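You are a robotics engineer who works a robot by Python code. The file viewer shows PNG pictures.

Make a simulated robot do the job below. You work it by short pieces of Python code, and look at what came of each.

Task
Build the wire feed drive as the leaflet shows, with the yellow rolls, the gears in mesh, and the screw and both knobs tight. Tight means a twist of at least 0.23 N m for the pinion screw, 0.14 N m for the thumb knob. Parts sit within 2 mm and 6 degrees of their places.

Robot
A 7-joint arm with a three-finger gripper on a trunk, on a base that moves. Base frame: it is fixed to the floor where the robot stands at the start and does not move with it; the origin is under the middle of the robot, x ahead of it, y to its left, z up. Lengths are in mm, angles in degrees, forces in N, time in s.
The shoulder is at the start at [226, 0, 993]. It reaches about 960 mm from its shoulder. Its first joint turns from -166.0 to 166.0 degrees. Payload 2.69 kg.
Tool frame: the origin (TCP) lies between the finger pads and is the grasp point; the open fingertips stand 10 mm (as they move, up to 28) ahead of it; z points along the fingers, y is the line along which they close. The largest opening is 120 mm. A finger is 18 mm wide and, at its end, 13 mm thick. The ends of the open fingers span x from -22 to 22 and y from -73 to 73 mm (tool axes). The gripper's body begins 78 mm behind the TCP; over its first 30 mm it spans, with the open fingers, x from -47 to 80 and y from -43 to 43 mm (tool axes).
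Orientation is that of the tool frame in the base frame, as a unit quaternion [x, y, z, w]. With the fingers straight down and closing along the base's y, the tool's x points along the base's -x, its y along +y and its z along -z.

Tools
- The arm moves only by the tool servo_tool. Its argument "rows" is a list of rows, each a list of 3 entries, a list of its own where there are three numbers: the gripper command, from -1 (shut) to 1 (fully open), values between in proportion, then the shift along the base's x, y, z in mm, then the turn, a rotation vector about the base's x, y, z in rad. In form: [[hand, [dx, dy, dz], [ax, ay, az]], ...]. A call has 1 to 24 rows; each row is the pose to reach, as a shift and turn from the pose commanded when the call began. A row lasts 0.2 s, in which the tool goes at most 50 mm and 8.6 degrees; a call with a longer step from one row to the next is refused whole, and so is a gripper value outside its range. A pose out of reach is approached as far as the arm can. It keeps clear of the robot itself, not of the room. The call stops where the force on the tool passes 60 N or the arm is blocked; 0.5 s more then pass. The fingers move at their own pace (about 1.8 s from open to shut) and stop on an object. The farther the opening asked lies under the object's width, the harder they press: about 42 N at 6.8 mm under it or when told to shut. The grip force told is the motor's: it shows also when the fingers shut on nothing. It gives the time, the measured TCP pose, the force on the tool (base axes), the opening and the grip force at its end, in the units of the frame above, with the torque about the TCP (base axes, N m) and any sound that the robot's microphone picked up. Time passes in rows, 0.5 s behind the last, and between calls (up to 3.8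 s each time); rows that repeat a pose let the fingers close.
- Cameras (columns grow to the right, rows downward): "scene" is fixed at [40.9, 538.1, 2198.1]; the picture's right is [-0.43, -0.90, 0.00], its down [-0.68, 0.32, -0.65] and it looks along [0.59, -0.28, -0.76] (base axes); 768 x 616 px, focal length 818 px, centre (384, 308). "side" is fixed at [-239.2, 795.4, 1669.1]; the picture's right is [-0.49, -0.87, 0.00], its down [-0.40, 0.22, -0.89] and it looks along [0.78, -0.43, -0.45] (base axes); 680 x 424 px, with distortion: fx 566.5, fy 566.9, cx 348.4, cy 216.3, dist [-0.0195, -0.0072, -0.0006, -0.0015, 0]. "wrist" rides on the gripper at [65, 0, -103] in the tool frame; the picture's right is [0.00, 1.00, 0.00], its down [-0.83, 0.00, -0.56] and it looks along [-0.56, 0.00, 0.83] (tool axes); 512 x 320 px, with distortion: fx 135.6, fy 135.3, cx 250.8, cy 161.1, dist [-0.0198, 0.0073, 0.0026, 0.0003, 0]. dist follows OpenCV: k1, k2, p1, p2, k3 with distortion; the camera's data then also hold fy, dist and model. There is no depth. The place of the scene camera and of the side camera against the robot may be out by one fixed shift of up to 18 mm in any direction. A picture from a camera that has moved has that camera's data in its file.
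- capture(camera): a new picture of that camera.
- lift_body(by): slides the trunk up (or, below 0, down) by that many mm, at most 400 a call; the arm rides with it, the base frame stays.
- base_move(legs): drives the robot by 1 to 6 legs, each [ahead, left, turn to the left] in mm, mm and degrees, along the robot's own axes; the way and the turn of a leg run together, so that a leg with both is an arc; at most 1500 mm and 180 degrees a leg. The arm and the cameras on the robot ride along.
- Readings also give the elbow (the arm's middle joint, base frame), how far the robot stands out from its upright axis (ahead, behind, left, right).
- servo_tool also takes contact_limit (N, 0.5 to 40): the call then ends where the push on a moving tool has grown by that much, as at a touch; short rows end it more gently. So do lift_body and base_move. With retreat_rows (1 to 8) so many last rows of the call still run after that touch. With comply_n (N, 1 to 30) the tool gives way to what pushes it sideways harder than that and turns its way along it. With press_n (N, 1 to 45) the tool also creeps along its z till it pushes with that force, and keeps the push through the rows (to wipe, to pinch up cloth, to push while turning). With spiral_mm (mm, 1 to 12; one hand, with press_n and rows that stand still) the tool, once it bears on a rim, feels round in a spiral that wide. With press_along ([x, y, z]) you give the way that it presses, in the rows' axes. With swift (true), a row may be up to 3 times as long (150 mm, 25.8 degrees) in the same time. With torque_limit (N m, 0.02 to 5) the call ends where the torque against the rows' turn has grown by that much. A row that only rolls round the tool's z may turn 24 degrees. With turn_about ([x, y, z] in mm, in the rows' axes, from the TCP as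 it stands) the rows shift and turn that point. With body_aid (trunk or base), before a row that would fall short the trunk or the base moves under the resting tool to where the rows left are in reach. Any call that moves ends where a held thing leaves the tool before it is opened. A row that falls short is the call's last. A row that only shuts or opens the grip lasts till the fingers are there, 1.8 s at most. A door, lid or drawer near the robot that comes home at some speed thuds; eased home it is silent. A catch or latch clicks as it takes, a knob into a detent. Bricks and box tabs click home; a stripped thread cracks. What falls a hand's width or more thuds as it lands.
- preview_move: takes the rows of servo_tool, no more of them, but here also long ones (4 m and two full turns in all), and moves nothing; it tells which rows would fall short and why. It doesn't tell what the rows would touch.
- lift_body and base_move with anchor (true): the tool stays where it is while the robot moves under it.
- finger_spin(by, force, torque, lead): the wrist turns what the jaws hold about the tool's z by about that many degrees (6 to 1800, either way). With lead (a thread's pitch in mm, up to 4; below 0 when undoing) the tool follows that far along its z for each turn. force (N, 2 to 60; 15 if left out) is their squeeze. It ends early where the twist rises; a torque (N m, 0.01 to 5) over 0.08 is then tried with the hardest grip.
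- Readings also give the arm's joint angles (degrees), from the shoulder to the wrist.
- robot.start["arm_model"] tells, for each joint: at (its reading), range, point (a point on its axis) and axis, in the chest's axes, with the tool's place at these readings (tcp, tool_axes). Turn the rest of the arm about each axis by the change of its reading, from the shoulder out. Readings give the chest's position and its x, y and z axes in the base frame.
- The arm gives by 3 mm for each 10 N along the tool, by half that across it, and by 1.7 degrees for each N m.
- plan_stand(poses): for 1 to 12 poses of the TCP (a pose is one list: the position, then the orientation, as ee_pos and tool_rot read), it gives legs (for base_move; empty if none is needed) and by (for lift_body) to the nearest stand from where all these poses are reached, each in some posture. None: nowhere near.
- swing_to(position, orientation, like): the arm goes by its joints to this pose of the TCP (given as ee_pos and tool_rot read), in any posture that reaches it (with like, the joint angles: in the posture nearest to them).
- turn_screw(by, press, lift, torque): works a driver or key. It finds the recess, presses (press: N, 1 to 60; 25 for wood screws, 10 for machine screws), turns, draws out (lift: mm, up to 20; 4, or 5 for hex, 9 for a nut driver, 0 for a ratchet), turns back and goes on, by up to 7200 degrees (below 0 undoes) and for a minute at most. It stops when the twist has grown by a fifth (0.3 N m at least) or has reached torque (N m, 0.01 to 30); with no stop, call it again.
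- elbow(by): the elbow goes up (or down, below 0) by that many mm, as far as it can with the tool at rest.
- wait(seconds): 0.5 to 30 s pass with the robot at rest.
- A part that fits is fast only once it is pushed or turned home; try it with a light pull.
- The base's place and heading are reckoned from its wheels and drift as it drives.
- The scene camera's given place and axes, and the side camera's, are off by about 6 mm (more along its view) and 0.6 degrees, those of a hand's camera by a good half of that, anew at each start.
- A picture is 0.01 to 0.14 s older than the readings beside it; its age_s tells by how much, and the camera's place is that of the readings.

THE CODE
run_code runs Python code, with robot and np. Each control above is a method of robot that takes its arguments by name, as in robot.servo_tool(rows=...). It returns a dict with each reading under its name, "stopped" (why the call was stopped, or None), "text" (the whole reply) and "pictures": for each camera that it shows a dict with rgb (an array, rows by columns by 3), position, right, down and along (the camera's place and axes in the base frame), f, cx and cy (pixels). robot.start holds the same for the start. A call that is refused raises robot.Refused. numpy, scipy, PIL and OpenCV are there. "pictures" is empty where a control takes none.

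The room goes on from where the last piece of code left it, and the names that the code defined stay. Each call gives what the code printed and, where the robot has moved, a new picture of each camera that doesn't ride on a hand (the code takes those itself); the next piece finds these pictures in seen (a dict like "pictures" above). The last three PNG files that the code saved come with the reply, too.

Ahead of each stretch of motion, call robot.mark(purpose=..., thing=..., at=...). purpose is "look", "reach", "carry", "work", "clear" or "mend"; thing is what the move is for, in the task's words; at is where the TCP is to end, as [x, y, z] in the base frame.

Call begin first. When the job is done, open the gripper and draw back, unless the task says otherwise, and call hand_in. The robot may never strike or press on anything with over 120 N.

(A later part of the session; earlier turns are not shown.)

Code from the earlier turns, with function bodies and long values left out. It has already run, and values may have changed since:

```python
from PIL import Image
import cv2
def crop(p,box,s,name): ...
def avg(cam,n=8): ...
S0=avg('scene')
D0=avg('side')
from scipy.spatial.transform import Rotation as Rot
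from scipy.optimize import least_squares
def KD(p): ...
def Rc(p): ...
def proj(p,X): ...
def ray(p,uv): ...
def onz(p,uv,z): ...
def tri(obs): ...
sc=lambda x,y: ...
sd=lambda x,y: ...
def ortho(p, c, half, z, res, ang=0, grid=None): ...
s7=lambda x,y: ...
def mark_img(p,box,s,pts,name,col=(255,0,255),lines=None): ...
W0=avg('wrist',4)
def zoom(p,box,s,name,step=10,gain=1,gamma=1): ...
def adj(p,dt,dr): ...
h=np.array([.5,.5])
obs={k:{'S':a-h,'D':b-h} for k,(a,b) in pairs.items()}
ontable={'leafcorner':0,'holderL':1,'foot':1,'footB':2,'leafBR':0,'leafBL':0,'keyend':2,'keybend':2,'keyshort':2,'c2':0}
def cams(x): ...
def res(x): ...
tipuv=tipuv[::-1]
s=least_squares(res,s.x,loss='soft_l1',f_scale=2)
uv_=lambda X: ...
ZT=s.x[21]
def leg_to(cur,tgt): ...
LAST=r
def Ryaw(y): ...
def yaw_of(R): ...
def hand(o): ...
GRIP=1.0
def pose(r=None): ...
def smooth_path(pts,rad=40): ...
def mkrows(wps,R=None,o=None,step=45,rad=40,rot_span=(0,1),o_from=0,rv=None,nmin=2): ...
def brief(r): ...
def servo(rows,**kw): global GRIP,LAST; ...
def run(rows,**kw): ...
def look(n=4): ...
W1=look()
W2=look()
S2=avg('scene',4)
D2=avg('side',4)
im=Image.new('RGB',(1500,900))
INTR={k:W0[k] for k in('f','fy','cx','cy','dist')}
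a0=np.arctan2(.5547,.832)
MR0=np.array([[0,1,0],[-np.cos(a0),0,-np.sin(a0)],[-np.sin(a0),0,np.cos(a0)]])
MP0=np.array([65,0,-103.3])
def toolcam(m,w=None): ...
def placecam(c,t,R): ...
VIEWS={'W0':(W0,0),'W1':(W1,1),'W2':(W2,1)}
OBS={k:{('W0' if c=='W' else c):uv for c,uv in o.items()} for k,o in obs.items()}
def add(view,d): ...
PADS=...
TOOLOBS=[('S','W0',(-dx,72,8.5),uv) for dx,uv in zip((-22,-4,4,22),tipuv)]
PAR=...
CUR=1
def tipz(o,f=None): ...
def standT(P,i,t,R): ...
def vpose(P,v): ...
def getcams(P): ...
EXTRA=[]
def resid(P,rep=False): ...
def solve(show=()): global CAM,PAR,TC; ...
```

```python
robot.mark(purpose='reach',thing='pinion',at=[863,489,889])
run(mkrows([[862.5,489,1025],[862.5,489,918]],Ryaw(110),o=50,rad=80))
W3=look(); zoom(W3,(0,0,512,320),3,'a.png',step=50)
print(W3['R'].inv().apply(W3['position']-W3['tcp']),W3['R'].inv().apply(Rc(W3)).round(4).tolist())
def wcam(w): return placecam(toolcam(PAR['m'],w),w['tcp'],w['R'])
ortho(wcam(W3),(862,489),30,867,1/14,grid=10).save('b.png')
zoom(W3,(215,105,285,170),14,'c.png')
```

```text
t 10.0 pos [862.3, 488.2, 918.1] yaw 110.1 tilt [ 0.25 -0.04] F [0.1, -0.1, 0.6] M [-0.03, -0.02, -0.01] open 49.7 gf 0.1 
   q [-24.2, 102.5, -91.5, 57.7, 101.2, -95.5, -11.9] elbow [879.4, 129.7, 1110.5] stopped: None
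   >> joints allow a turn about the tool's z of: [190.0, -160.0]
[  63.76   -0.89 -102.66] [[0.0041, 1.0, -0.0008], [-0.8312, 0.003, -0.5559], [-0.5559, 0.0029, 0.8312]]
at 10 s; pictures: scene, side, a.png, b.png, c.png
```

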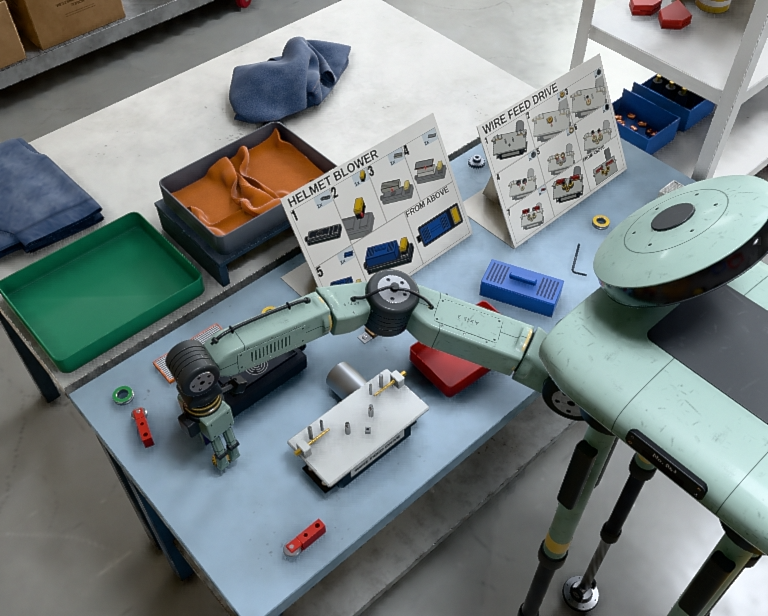

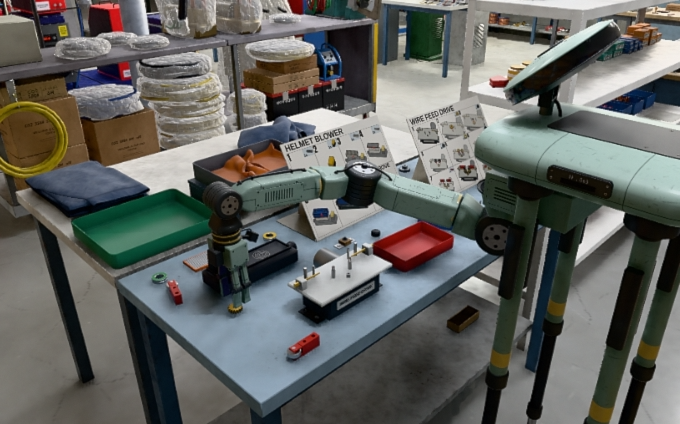

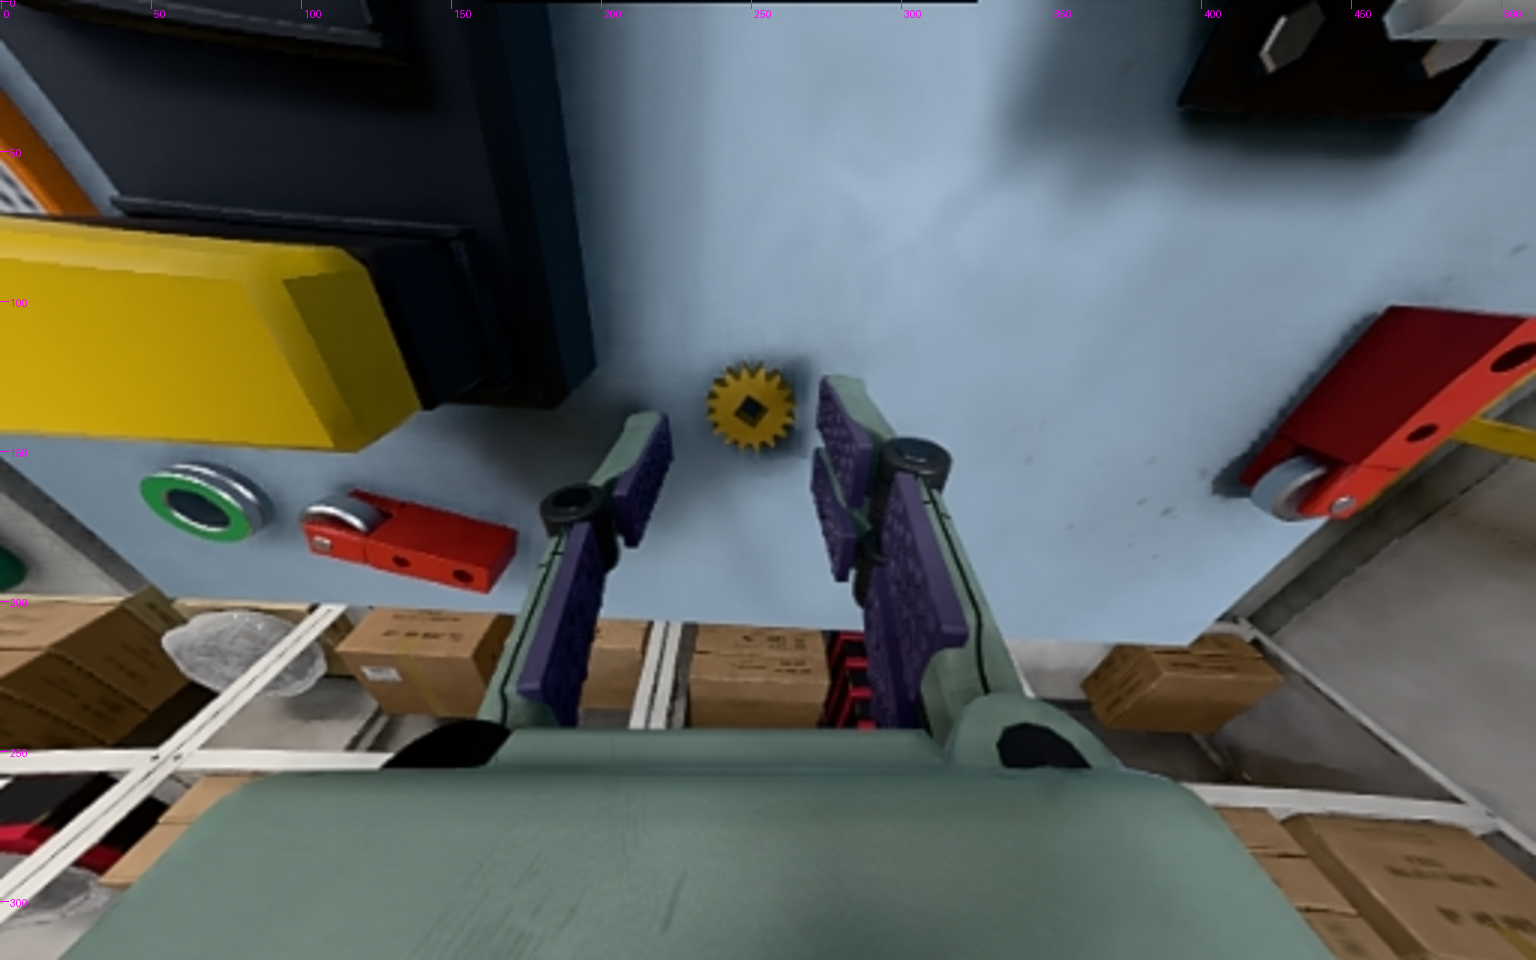

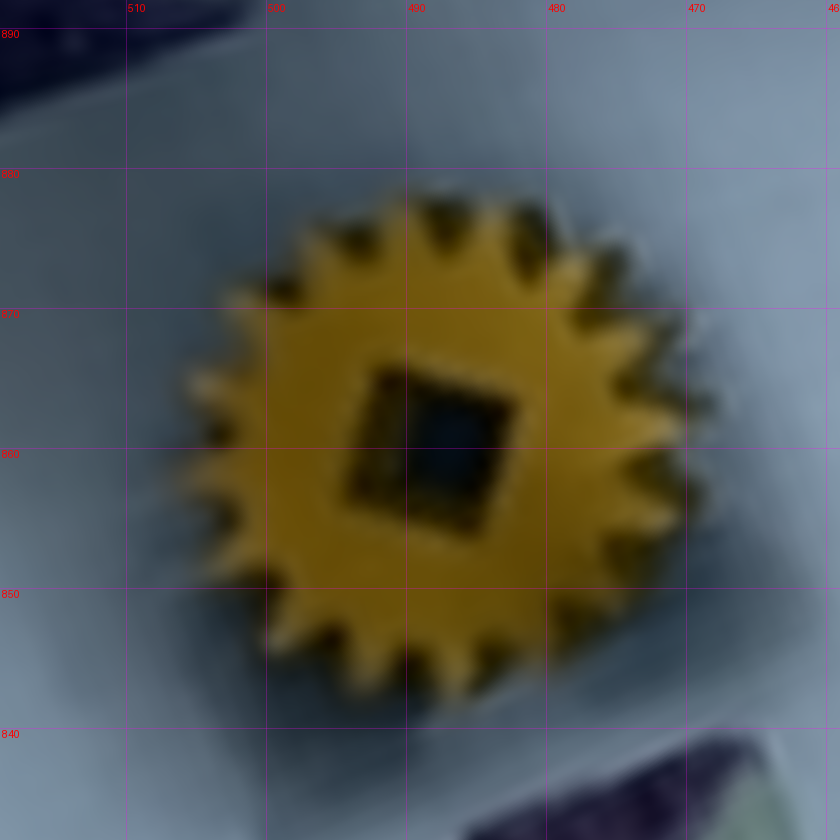

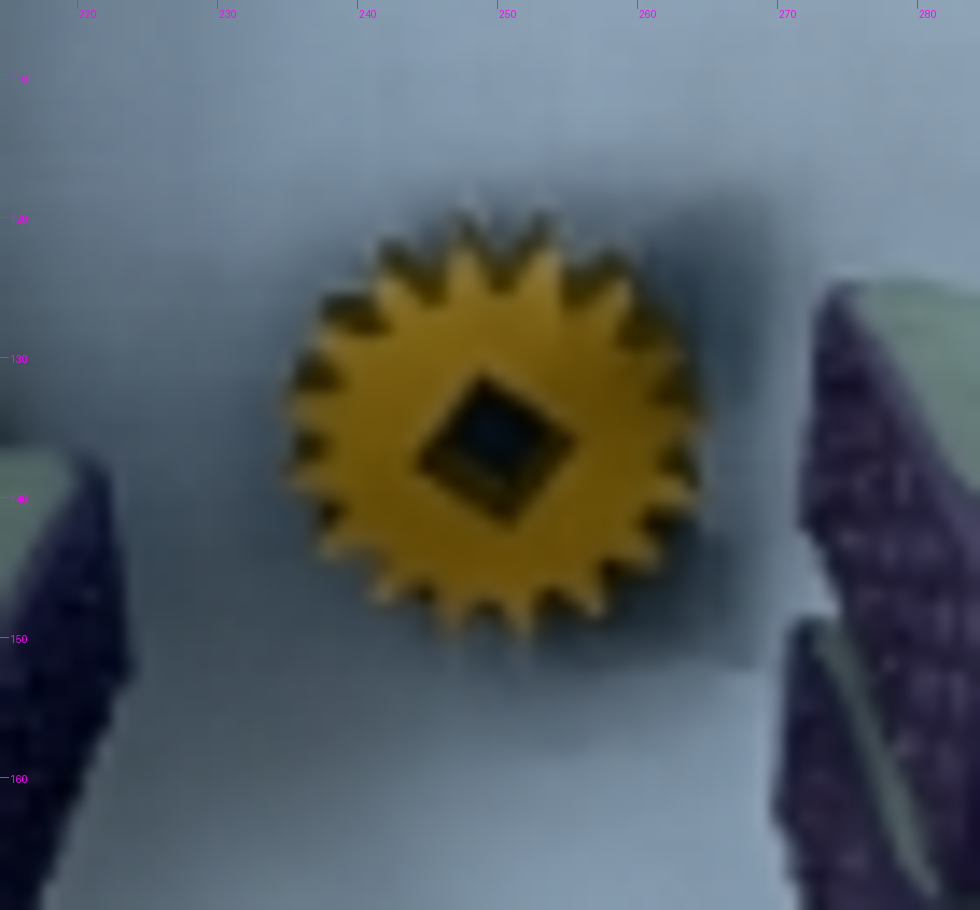

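```python
im=Image.new('RGB',(1500,1000)); im.paste(zoom(W3,(40,145,180,205),7,None),(0,0)); im.paste(zoom(W3,(400,95,512,180),6,None),(0,430)); im.paste(zoom(W3,(385,0,512,50),6,None,gamma=.5),(700,430)); im.save('a.png')
im=Image.new('RGB',(1500,1000)); im.paste(zoom(S0,(105,380,165,452),12,None),(0,0)); im.paste(zoom(S0,(275,512,335,565),12,None),(740,0)); im.save('b.png')
zoom(D0,(145,265,195,310),16,'c.png')
```

```text
at 10 s; pictures: a.png, b.png, c.png
```

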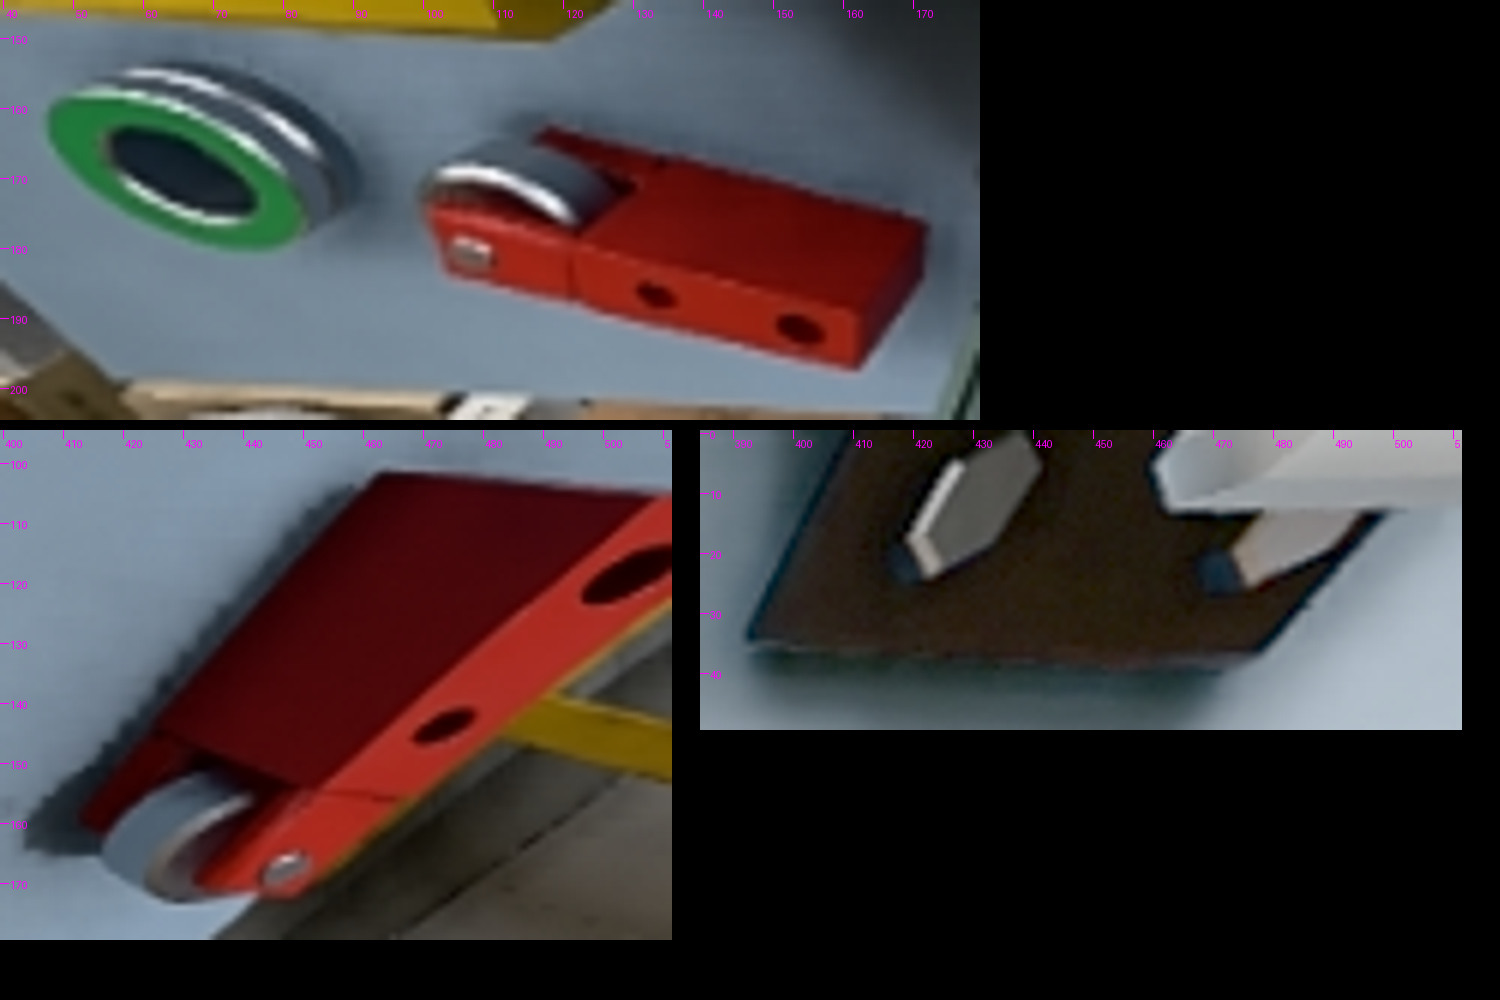

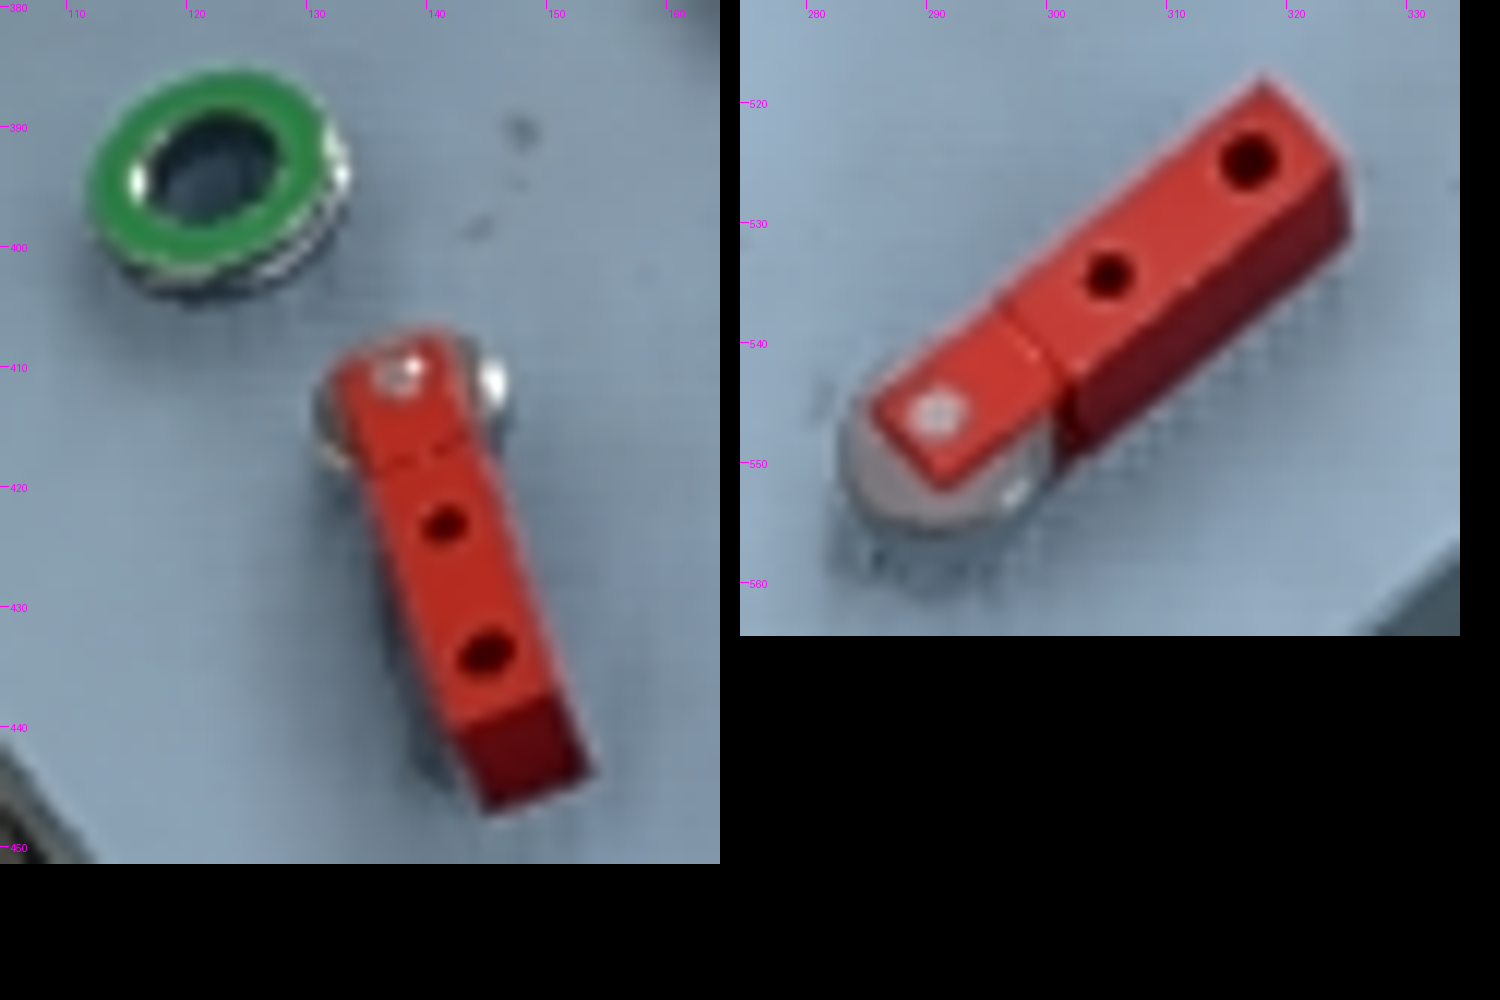

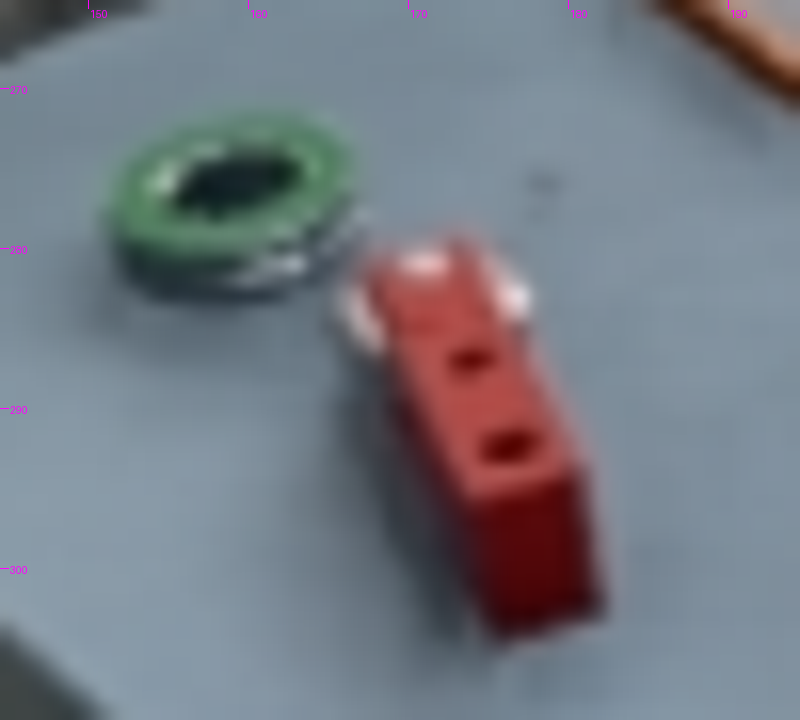

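```python
VIEWS['W3']=(W3,1)
add('S',{'armhole':(316.8,524.8),'aA2':(305.2,534.4),'aA3':(290.9,545.8),'aB1':(145,433.9),'aB2':(141.5,423.2),'aB3':(137.8,410.3),'green':(122,393.5),'aBc':(154,443.9),'aBt':(150.8,437),'aBt2':(142,440.7)})
add('D',{'aB1':(176.3,292.3),'aB2':(173.9,286.9),'aB3':(171,280.9),'green':(159,275.8),'aBc':(182.3,302.9),'aA2':sd(276,969)-h})
add('W3',{'pinion':(249.9,136.7),'armhole':(505.4,118.3),'aA2':(473.4,143.7),'aA3':(447.5,167.5),'aB1':(153.8,191.4),'aB2':(133.2,186.6),'aB3':(106.5,180.8),'green':(65.2,169),'aBc':(172.3,176.7),'aBt':(162,188.6),'aBt2':(162.4,197.3),'footB':(392.5,34.6)})
ontable['aBc']=0; ontable['footB']=3
solve(('pinion','shaft','postL','postR','plateFR','plateBL','armhole','aA2','aA3','aB1','aB2','aB3','aBc','aBt','aBt2','green'))
def sample(c,X):
    uv=proj(c,X).astype(np.float32); return cv2.remap(np.asarray(c['rgb'],np.float32),uv[...,0],uv[...,1],cv2.INTER_CUBIC)
def phase(c,ctr,N,r0,r1,fn,arc=(0,360)):
    a=np.radians(np.arange(arc[0],arc[1],.5)); rr=np.linspace(r0,r1,7)
    X=np.stack([ctr[0]+np.outer(rr,np.cos(a)),ctr[1]+np.outer(rr,np.sin(a)),np.full((7,len(a)),ctr[2])],-1)
    v=fn(sample(c,X)).mean(0); v=v-v.mean(); z=(v*np.exp(1j*N*a)).mean(); return np.degrees(np.angle(z))/N,abs(z)
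red=lambda I:I[...,0]
c=CAM['W3']; ctr=onz(c,(249.9,136.7),PAR['zt'][0]+10); print(ctr,[phase(c,ctr,16,15,17,red,(a,a+90)) for a in(0,90,180,270)])
for uv in [(249,131.1),(255.7,135.9),(250.9,142.3),(244.1,137.5)]: d=onz(c,uv,ctr[2])-ctr; print(np.hypot(d[0],d[1]),np.degrees(np.arctan2(d[1],d[0])))
print(phase(CAM['S'],PAR['Xpinion'],16,15,17,lambda I:I[...,0]-.7*I[...,2]))
```

```text
S rms 0.21 [('leafBL', [-0.9, 0.2])]
D rms 0.21 []
W0 rms 0.29 []
W1 rms 0.36 [('leafBL', [-0.7, -0.9])]
W2 rms 0.29 [('postR', [0.1, 1.0])]
W3 rms 0.10 []
pads rms 0.57
m [-1.24  3.21  3.7  -0.1   0.23 -0.2 ] +- [0.44 0.32 0.93 0.11 0.12 0.11]
zt [860.14] +- [1.29]
fing [  8.54  12.95  47.81 499.42   1.1 ] +- [0.13 0.15 0.46 0.   0.32]
eW0 [-0.01 -0.    0.26 -0.12 -0.16 -0.  ] +- [0.5  0.5  0.5  0.11 0.13 0.13]
st0 [-2.09 -0.11 -0.09] +- [1.51 1.94 0.19]
eW1 [ 0.14  0.31 -0.47  0.05 -0.01 -0.03] +- [0.5  0.52 0.55 0.13 0.13 0.12]
eW2 [-0.32 -0.67  0.48 -0.    0.04  0.07] +- [0.47 0.52 0.5  0.12 0.11 0.1 ]
tz120 [9.86] +- [0.59]
tz55.6 [26.82] +- [0.7]
XplateFR [754.91 108.1  930.25] +- [0.66 0.75 1.21]
XplateBL [801.46 372.97 930.52] +- [0.98 0.93 1.42]
Xshaft [755.12 233.21 942.86] +- [0.83 0.85 1.26]
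XpostL [769.8  266.44 964.79] +- [0.7  0.84 1.28]
XpostR [785.24 212.45 965.57] +- [0.63 0.84 1.25]
Xarmhole [648.41 380.6  888.17] +- [0.88 0.81 1.21]
Xpinion [860.36 487.58 867.8 ] +- [0.65 0.92 1.56]
eW3 [ 0.2   0.26 -0.3  -0.01 -0.02 -0.14] +- [0.48 0.49 0.48 0.12 0.12 0.12]
XaA2 [640.85 405.47 887.64] +- [0.9  0.82 1.21]
XaA3 [631.95 434.88 888.41] +- [0.96 0.85 1.26]
XaB1 [959.19 601.19 886.42] +- [0.95 1.25 1.41]
XaB2 [985.   600.81 886.73] +- [1.06 1.28 1.44]
XaB3 [1015.84  600.1   887.56] +- [1.2  1.3  1.48]
Xgreen [1082.48  618.16  869.95] +- [1.57 1.39 1.62]
XaBc [947.71 592.79 859.91] +- [0.93 1.21 1.37]
XaBt [949.11 593.24 884.99] +- [0.96 1.34 1.53]
XaBt2 [948.02 610.22 885.81] +- [0.96 1.37 1.5 ]
[860.45 486.96 870.14] [(np.float64(7.2431048372304385), np.float64(12.038216833634928)), (np.float64(5.771066929152168), np.float64(15.43933324185839)), (np.float64(5.651246322171556), np.float64(11.024660213704335)), (np.float64(6.724661056622059), np.float64(18.70343627713595))]
6.923794188989685 -61.52568531174419
6.80933706213508 -151.33476057284608
7.277392133707404 119.40643402015402
6.857679816267935 28.63293648846085
(np.float64(6.06052009382011), np.float64(2.9254978676600816))
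at 10 s; pictures: none, as the robot has not moved
```

```python
def rel(pts,R=None,o=None,frac=None):
    p0,R0=pose(); rv=np.zeros(3) if R is None else (R*R0.inv()).as_rotvec(); g=GRIP if o is None else hand(o)
    return [[g,(np.array(p,float)-p0).tolist(),(rv*(1 if frac is None or i>=len(frac) else frac[i])).tolist()] for i,p in enumerate(pts)]
robot.mark(purpose='reach',thing='pinion',at=[860.4,487.4,889])
x,y=860.6,487.5
r=servo(rel([[x,y,z] for z in (905,892,890.5,889.5,888.5,887.5,886.5,885.5,884.5)],Ryaw(118.8),frac=[.7]),contact_limit=2.5)
W4=look(); zoom(W4,(205,105,295,185),12,'a.png')
```

```text
t 12.7 pos [862.4, 489.2, 887.8] yaw 118.8 tilt [-0.24  0.27] F [0.2, 0.9, 0.6] M [0.01, -0.03, -0.02] open 49.7 gf 0.1 
   q [-23.2, 99.6, -91.2, 60.0, 99.1, -93.6, -19.5] elbow [883.0, 127.6, 1092.5] stopped: stopped in row 8: the force on the tool changed by as much as was asked; the commanded pose now lies on the row's line, as far along as the tool got
   >> joints allow a turn about the tool's z of: [190.0, -150.0]
   >> stopped in row 8: the force on the tool changed by as much as was asked; the commanded pose now lies on the row's line, as far along as the tool got
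at 13 s; pictures: scene, side, a.png
```

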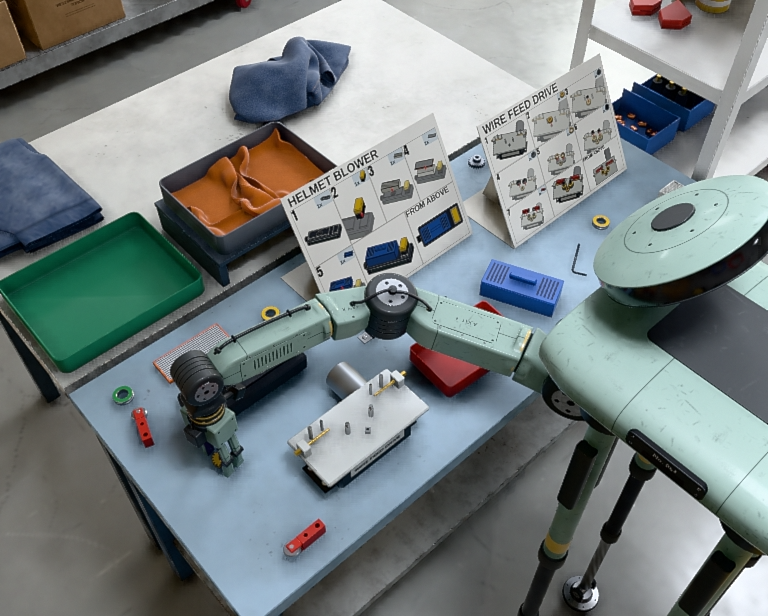

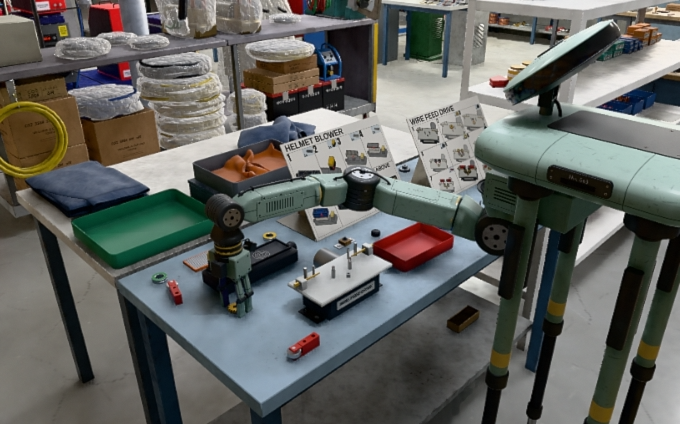

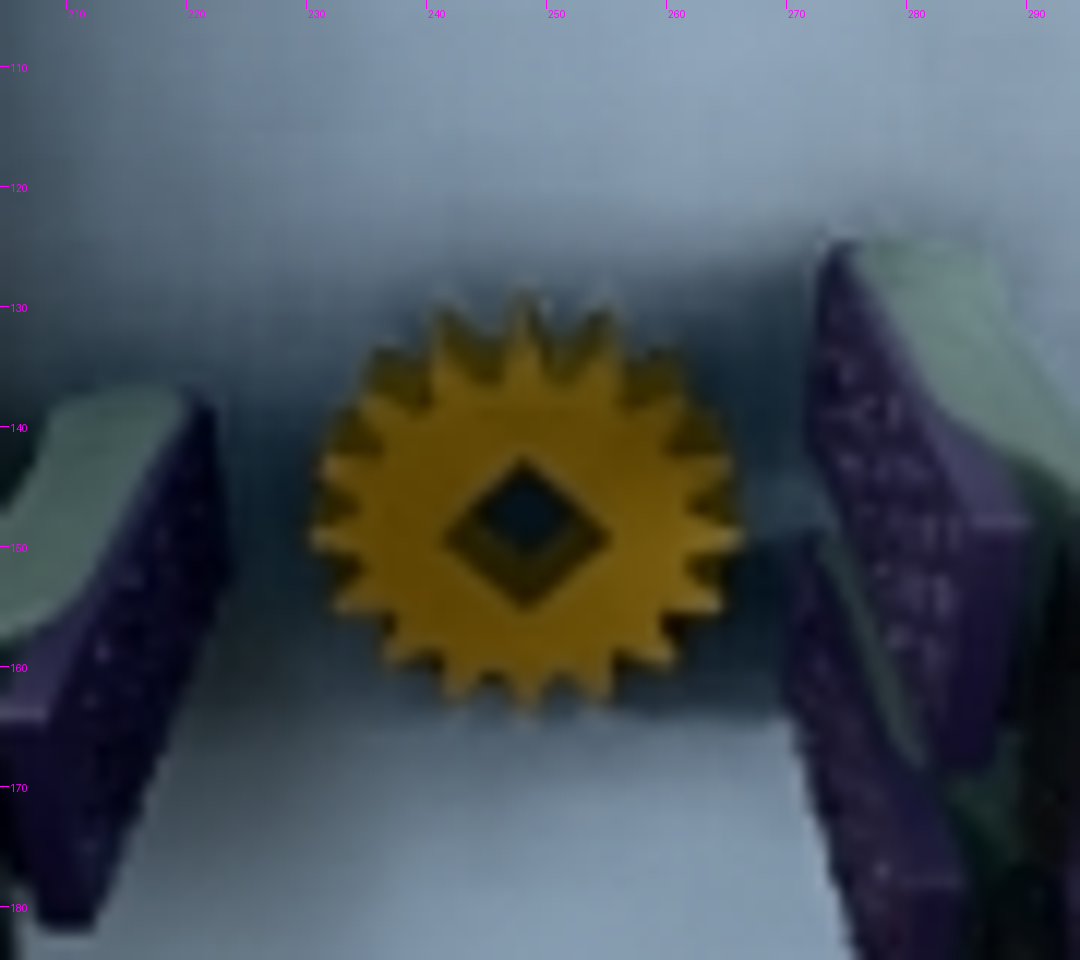

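```python
def tipz(o): return 28-70+np.sqrt(70**2-(o/2-13.1)**2)
for z in (17.3,18.3,19.3): print(onz(TC,(248.3,149.3),z),onz(TC,(230,149.3),z),onz(TC,(266.8,149.2),z))
print(onz(TC,(248.4,127.8),27.3),onz(TC,(248.2,132.2),17.3),onz(TC,(248.4,164.2),17.3))
print(W4['R'].inv().apply(W4['position']-W4['tcp']),W4['R'].inv().apply(Rc(W4)).round(4).tolist())
print(onz(wcam(W4),(248.3,149.3),870.3))
AM=robot.start['arm_model']
def fk(q,r=None,allp=False):
    r=r or LAST; pts=[np.array(p,float) for p in AM['point']]+[np.array(AM['tcp'],float)]; ax=[np.array(a,float)/np.linalg.norm(a) for a in AM['axis']]; T=np.array(AM['tool_axes'],float)
    for i in range(7):
        Ri=Rot.from_rotvec(ax[i]*np.radians(q[i]-AM['at'][i])).as_matrix()
        for j in range(i+1,8): pts[j]=pts[i]+Ri@(pts[j]-pts[i])
        for j in range(i+1,7): ax[j]=Ri@ax[j]
        T=T@Ri.T
    A=np.array(r['chest axes']); c=np.array(r['chest position'])
    if allp: return np.array(pts)@A+c,np.array(ax)@A,T@A
    return pts[-1]@A+c,T@A
print(fk(LAST['joint angles']))
for i in range(3):
    c=robot.capture(camera='wrist'); print(c['pictures']['wrist']['position'],c.keys())
```

```text
[ 0.35  1.19 17.3 ] [  0.32 -16.7   17.3 ] [ 0.52 19.27 17.3 ]
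[-0.19  1.17 18.3 ] [ -0.22 -16.87  18.3 ] [-0.03 19.41 18.3 ]
[-0.73  1.16 19.3 ] [ -0.76 -17.05  19.3 ] [-0.57 19.55 19.3 ]
[18.58  1.27 27.3 ] [18.    1.21 17.3 ] [-17.42   1.18  17.3 ]
[  62.68    1.42 -104.79] [[0.0043, 1.0, -0.0011], [-0.8326, 0.003, -0.5539], [-0.5539, 0.0033, 0.8326]]
[861.4 488.5 870.3]
(array([861.58, 489.08, 888.72]), array([[ 0.48, -0.88, -0.  ],
       [-0.88, -0.48,  0.  ],
       [-0.  ,  0.  , -1.  ]]))
[891.8 433.1 992.2] dict_keys(['stopped', 'text', 'taken', 'pictures'])
[891.8 433.1 992.2] dict_keys(['stopped', 'text', 'taken', 'pictures'])
[891.8 433.1 992.2] dict_keys(['stopped', 'text', 'taken', 'pictures'])
at 13 s; pictures: none, as the robot has not moved
```

```python
def row(d,rv=(0,0,0),o=None): return [GRIP if o is None else hand(o),[float(x) for x in d],[float(x) for x in rv]]
d=pose()[1].apply([.3,.6,0])+[0,0,1.8]
r=servo([row(d),row(d,o=29.5),row(d,o=29.5)])
W5=look(); zoom(W5,(205,105,295,185),12,'a.png',gamma=.8)
```

```text
t 13.9 pos [859.8, 488.5, 889.8] yaw 118.8 tilt [-0.24  0.27] F [0.1, -0.1, 0.8] M [0.0, 0.01, 0.0] open 34.2 gf 23.9 
   q [-23.1, 99.7, -91.0, 60.3, 99.1, -93.7, -19.2] elbow [887.8, 125.6, 1097.3] stopped: None
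   >> mean force: [-0.2, -0.32, 0.09]
   >> joints allow a turn about the tool's z of: [190.0, -150.0]
at 14 s; pictures: scene, side, a.png
```

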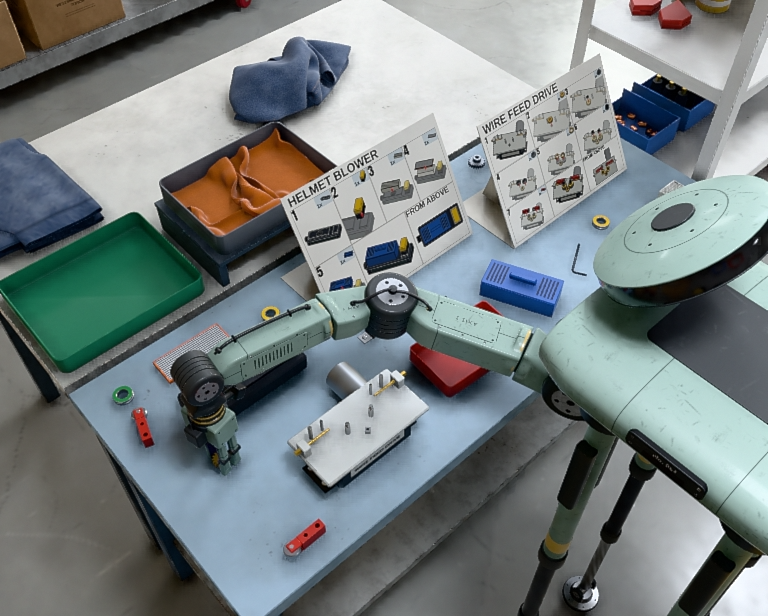

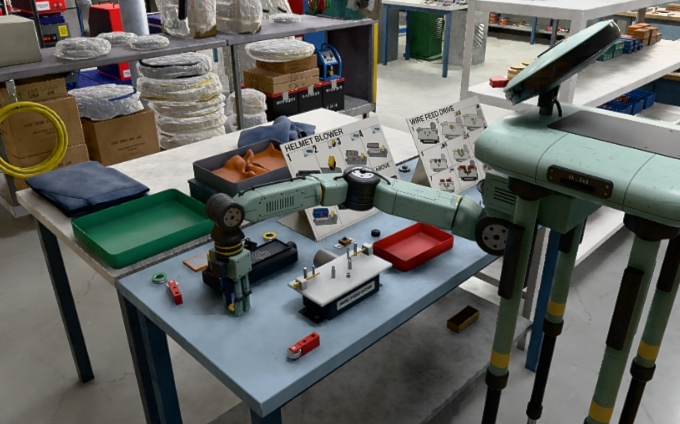

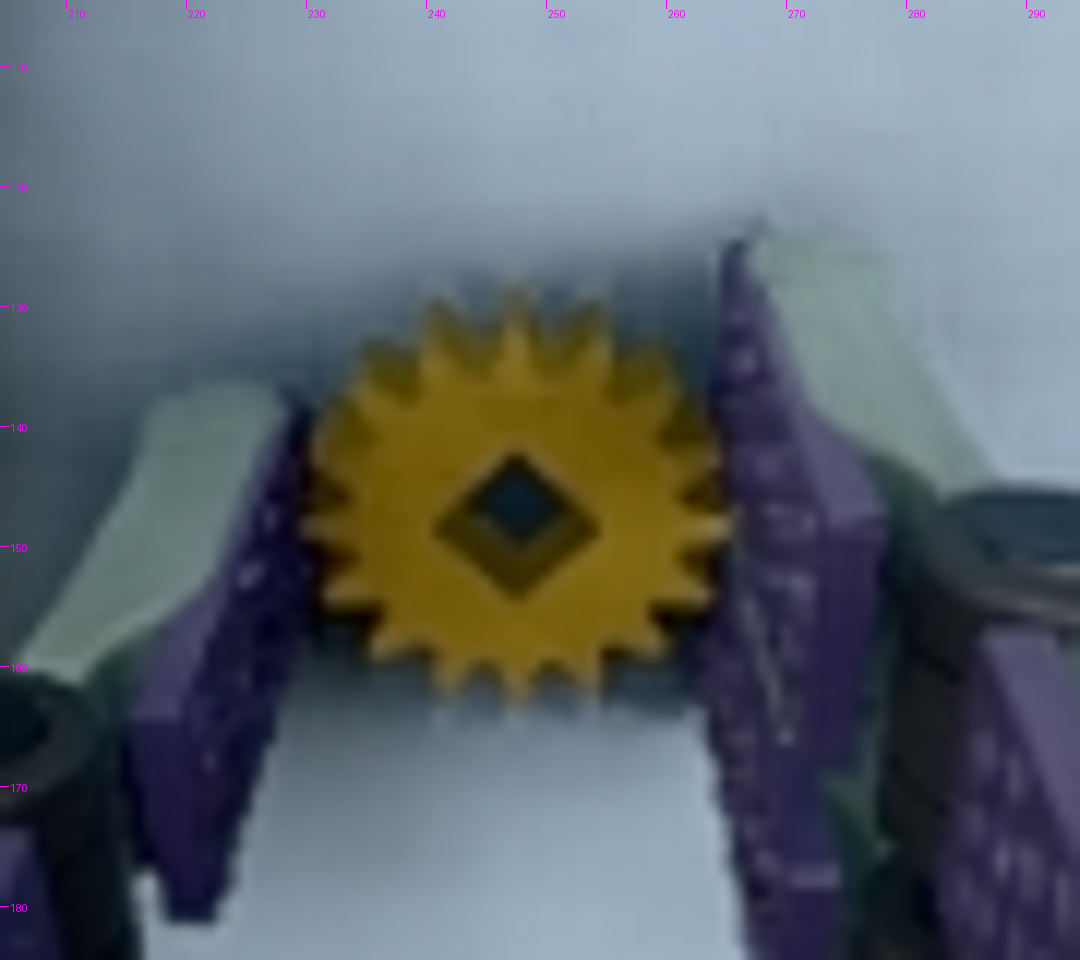

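```python
PAR['zt'][:]=860.3
EXTRA.append(lambda P:[(P['zt'][0]-860.4)/.5])
sh=PAR['Xshaft']; R=Ryaw(110); p=sh+R.apply([-14,0,0]); p[2]=1003
robot.mark(purpose='carry',thing='pinion',at=[755,233,962])
p0=pose()[0]
run(mkrows([[p0[0],p0[1],1022],p+[12,30,17],p],R,rad=60))
W6=look(); zoom(W6,(0,0,512,320),3,'a.png',step=50); zoom(W6,(180,50,310,170),9,'b.png')
```

```text
t 16.3 pos [749.7, 245.8, 1002.9] yaw 110.0 tilt [ 0.44 -0.17] F [0.1, -0.8, -0.5] M [0.0, -0.01, -0.01] open 34.2 gf 24.1 
   q [8.0, 111.6, -69.9, 116.7, 118.3, -97.3, 20.3] elbow [954.4, -44.4, 1178.2] stopped: None
   >> joints allow a turn about the tool's z of: [160.0, -200.0]
at 16 s; pictures: scene, side, a.png, b.png
```

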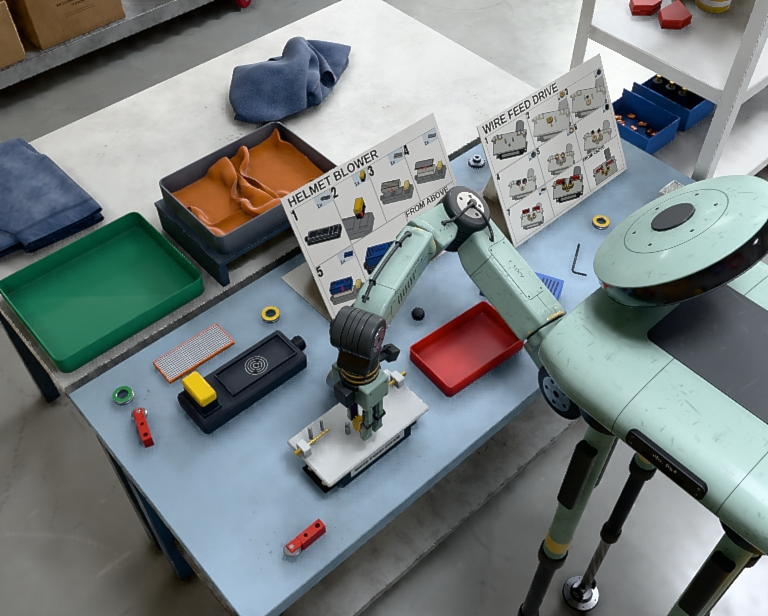

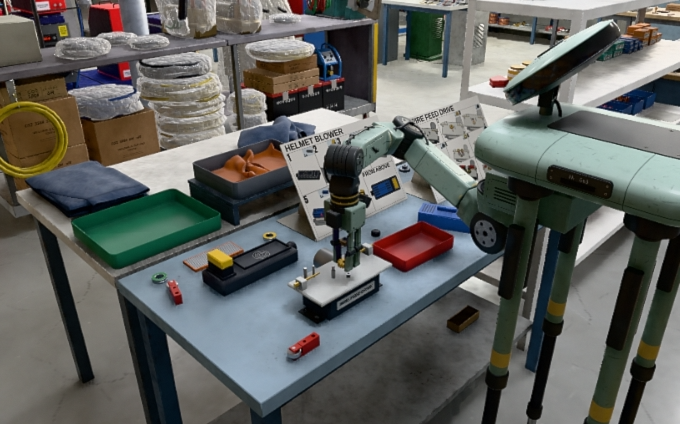

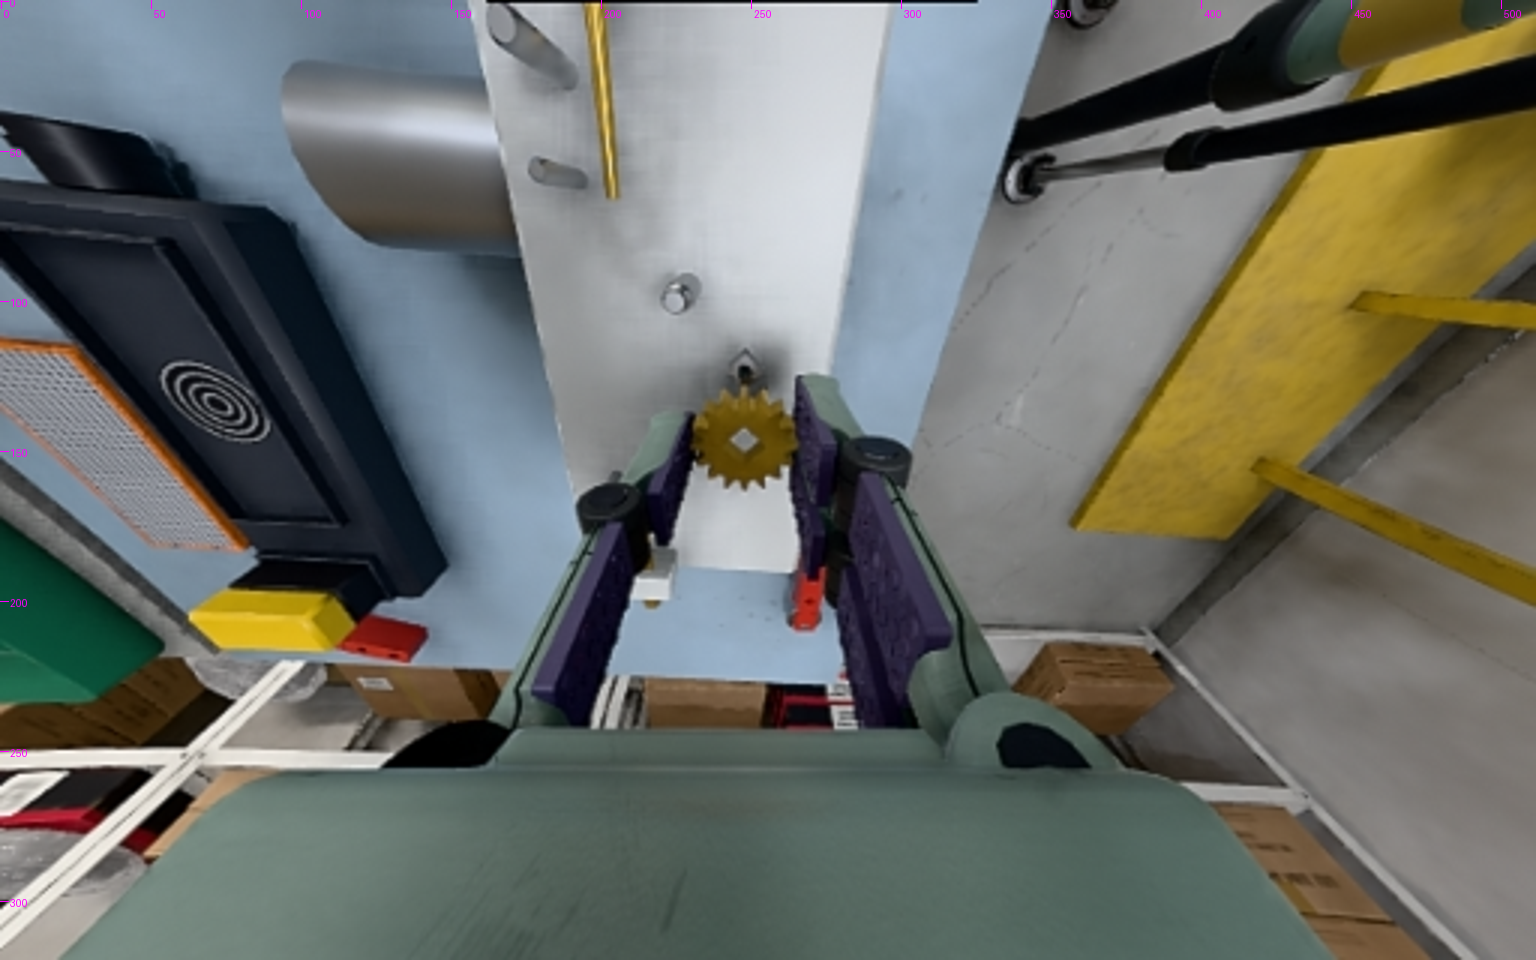

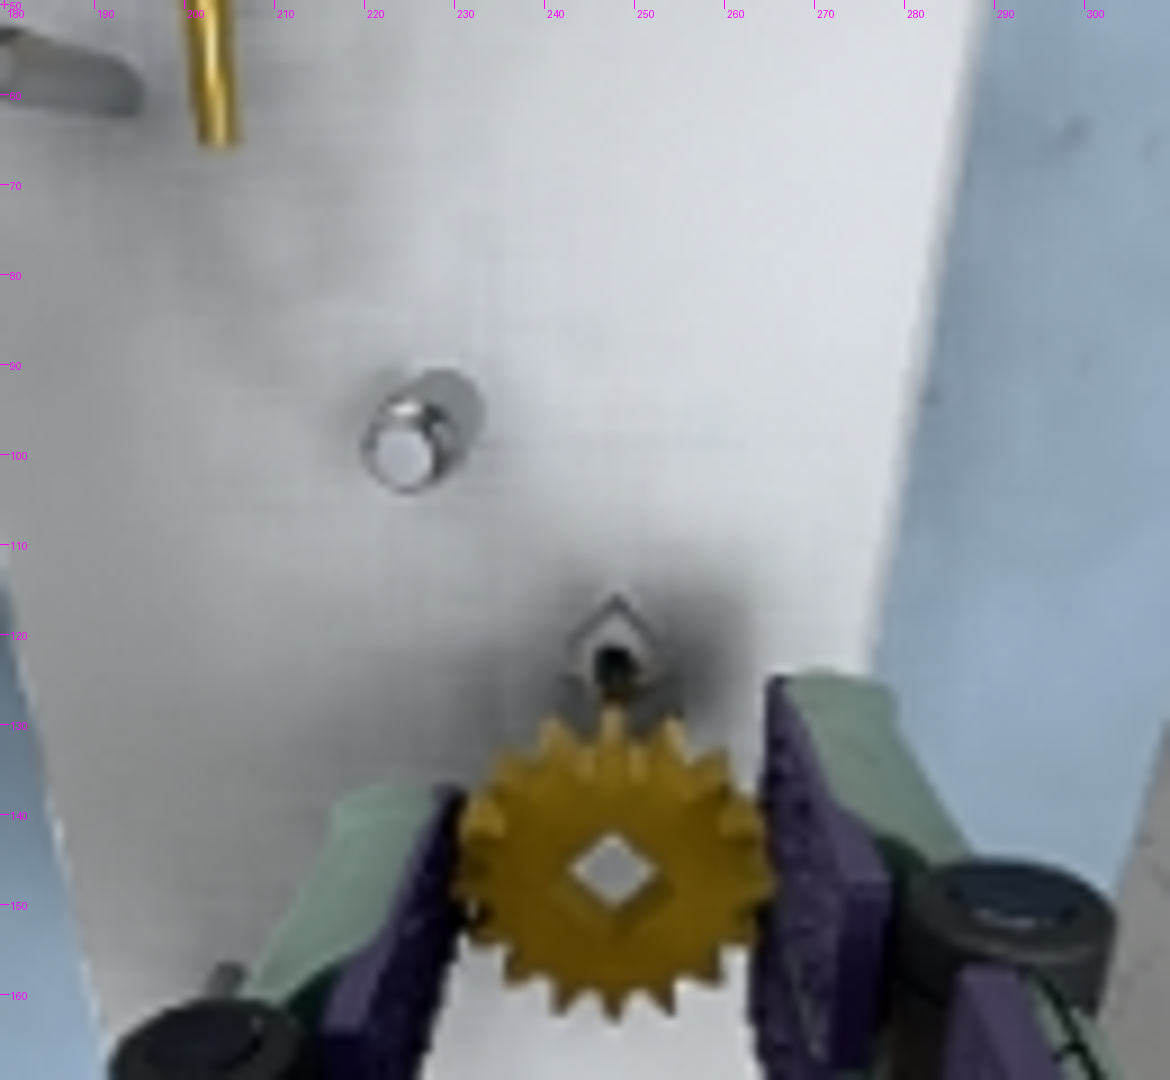

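```python
W6=look(10)
zoom(W6,(232,108,264,136),30,'a.png',step=2,gain=1.4)
zoom(W6,(150,0,240,110),10,'b.png')
im=Image.new('RGB',(1500,750)); im.paste(zoom(S0,(360,421,376,437),45,None,step=2),(0,0)); im.paste(zoom(D0,(340,266,356,282),45,None,step=2),(750,0)); im.save('c.png')
```

```text
at 16 s; pictures: a.png, b.png, c.png
```

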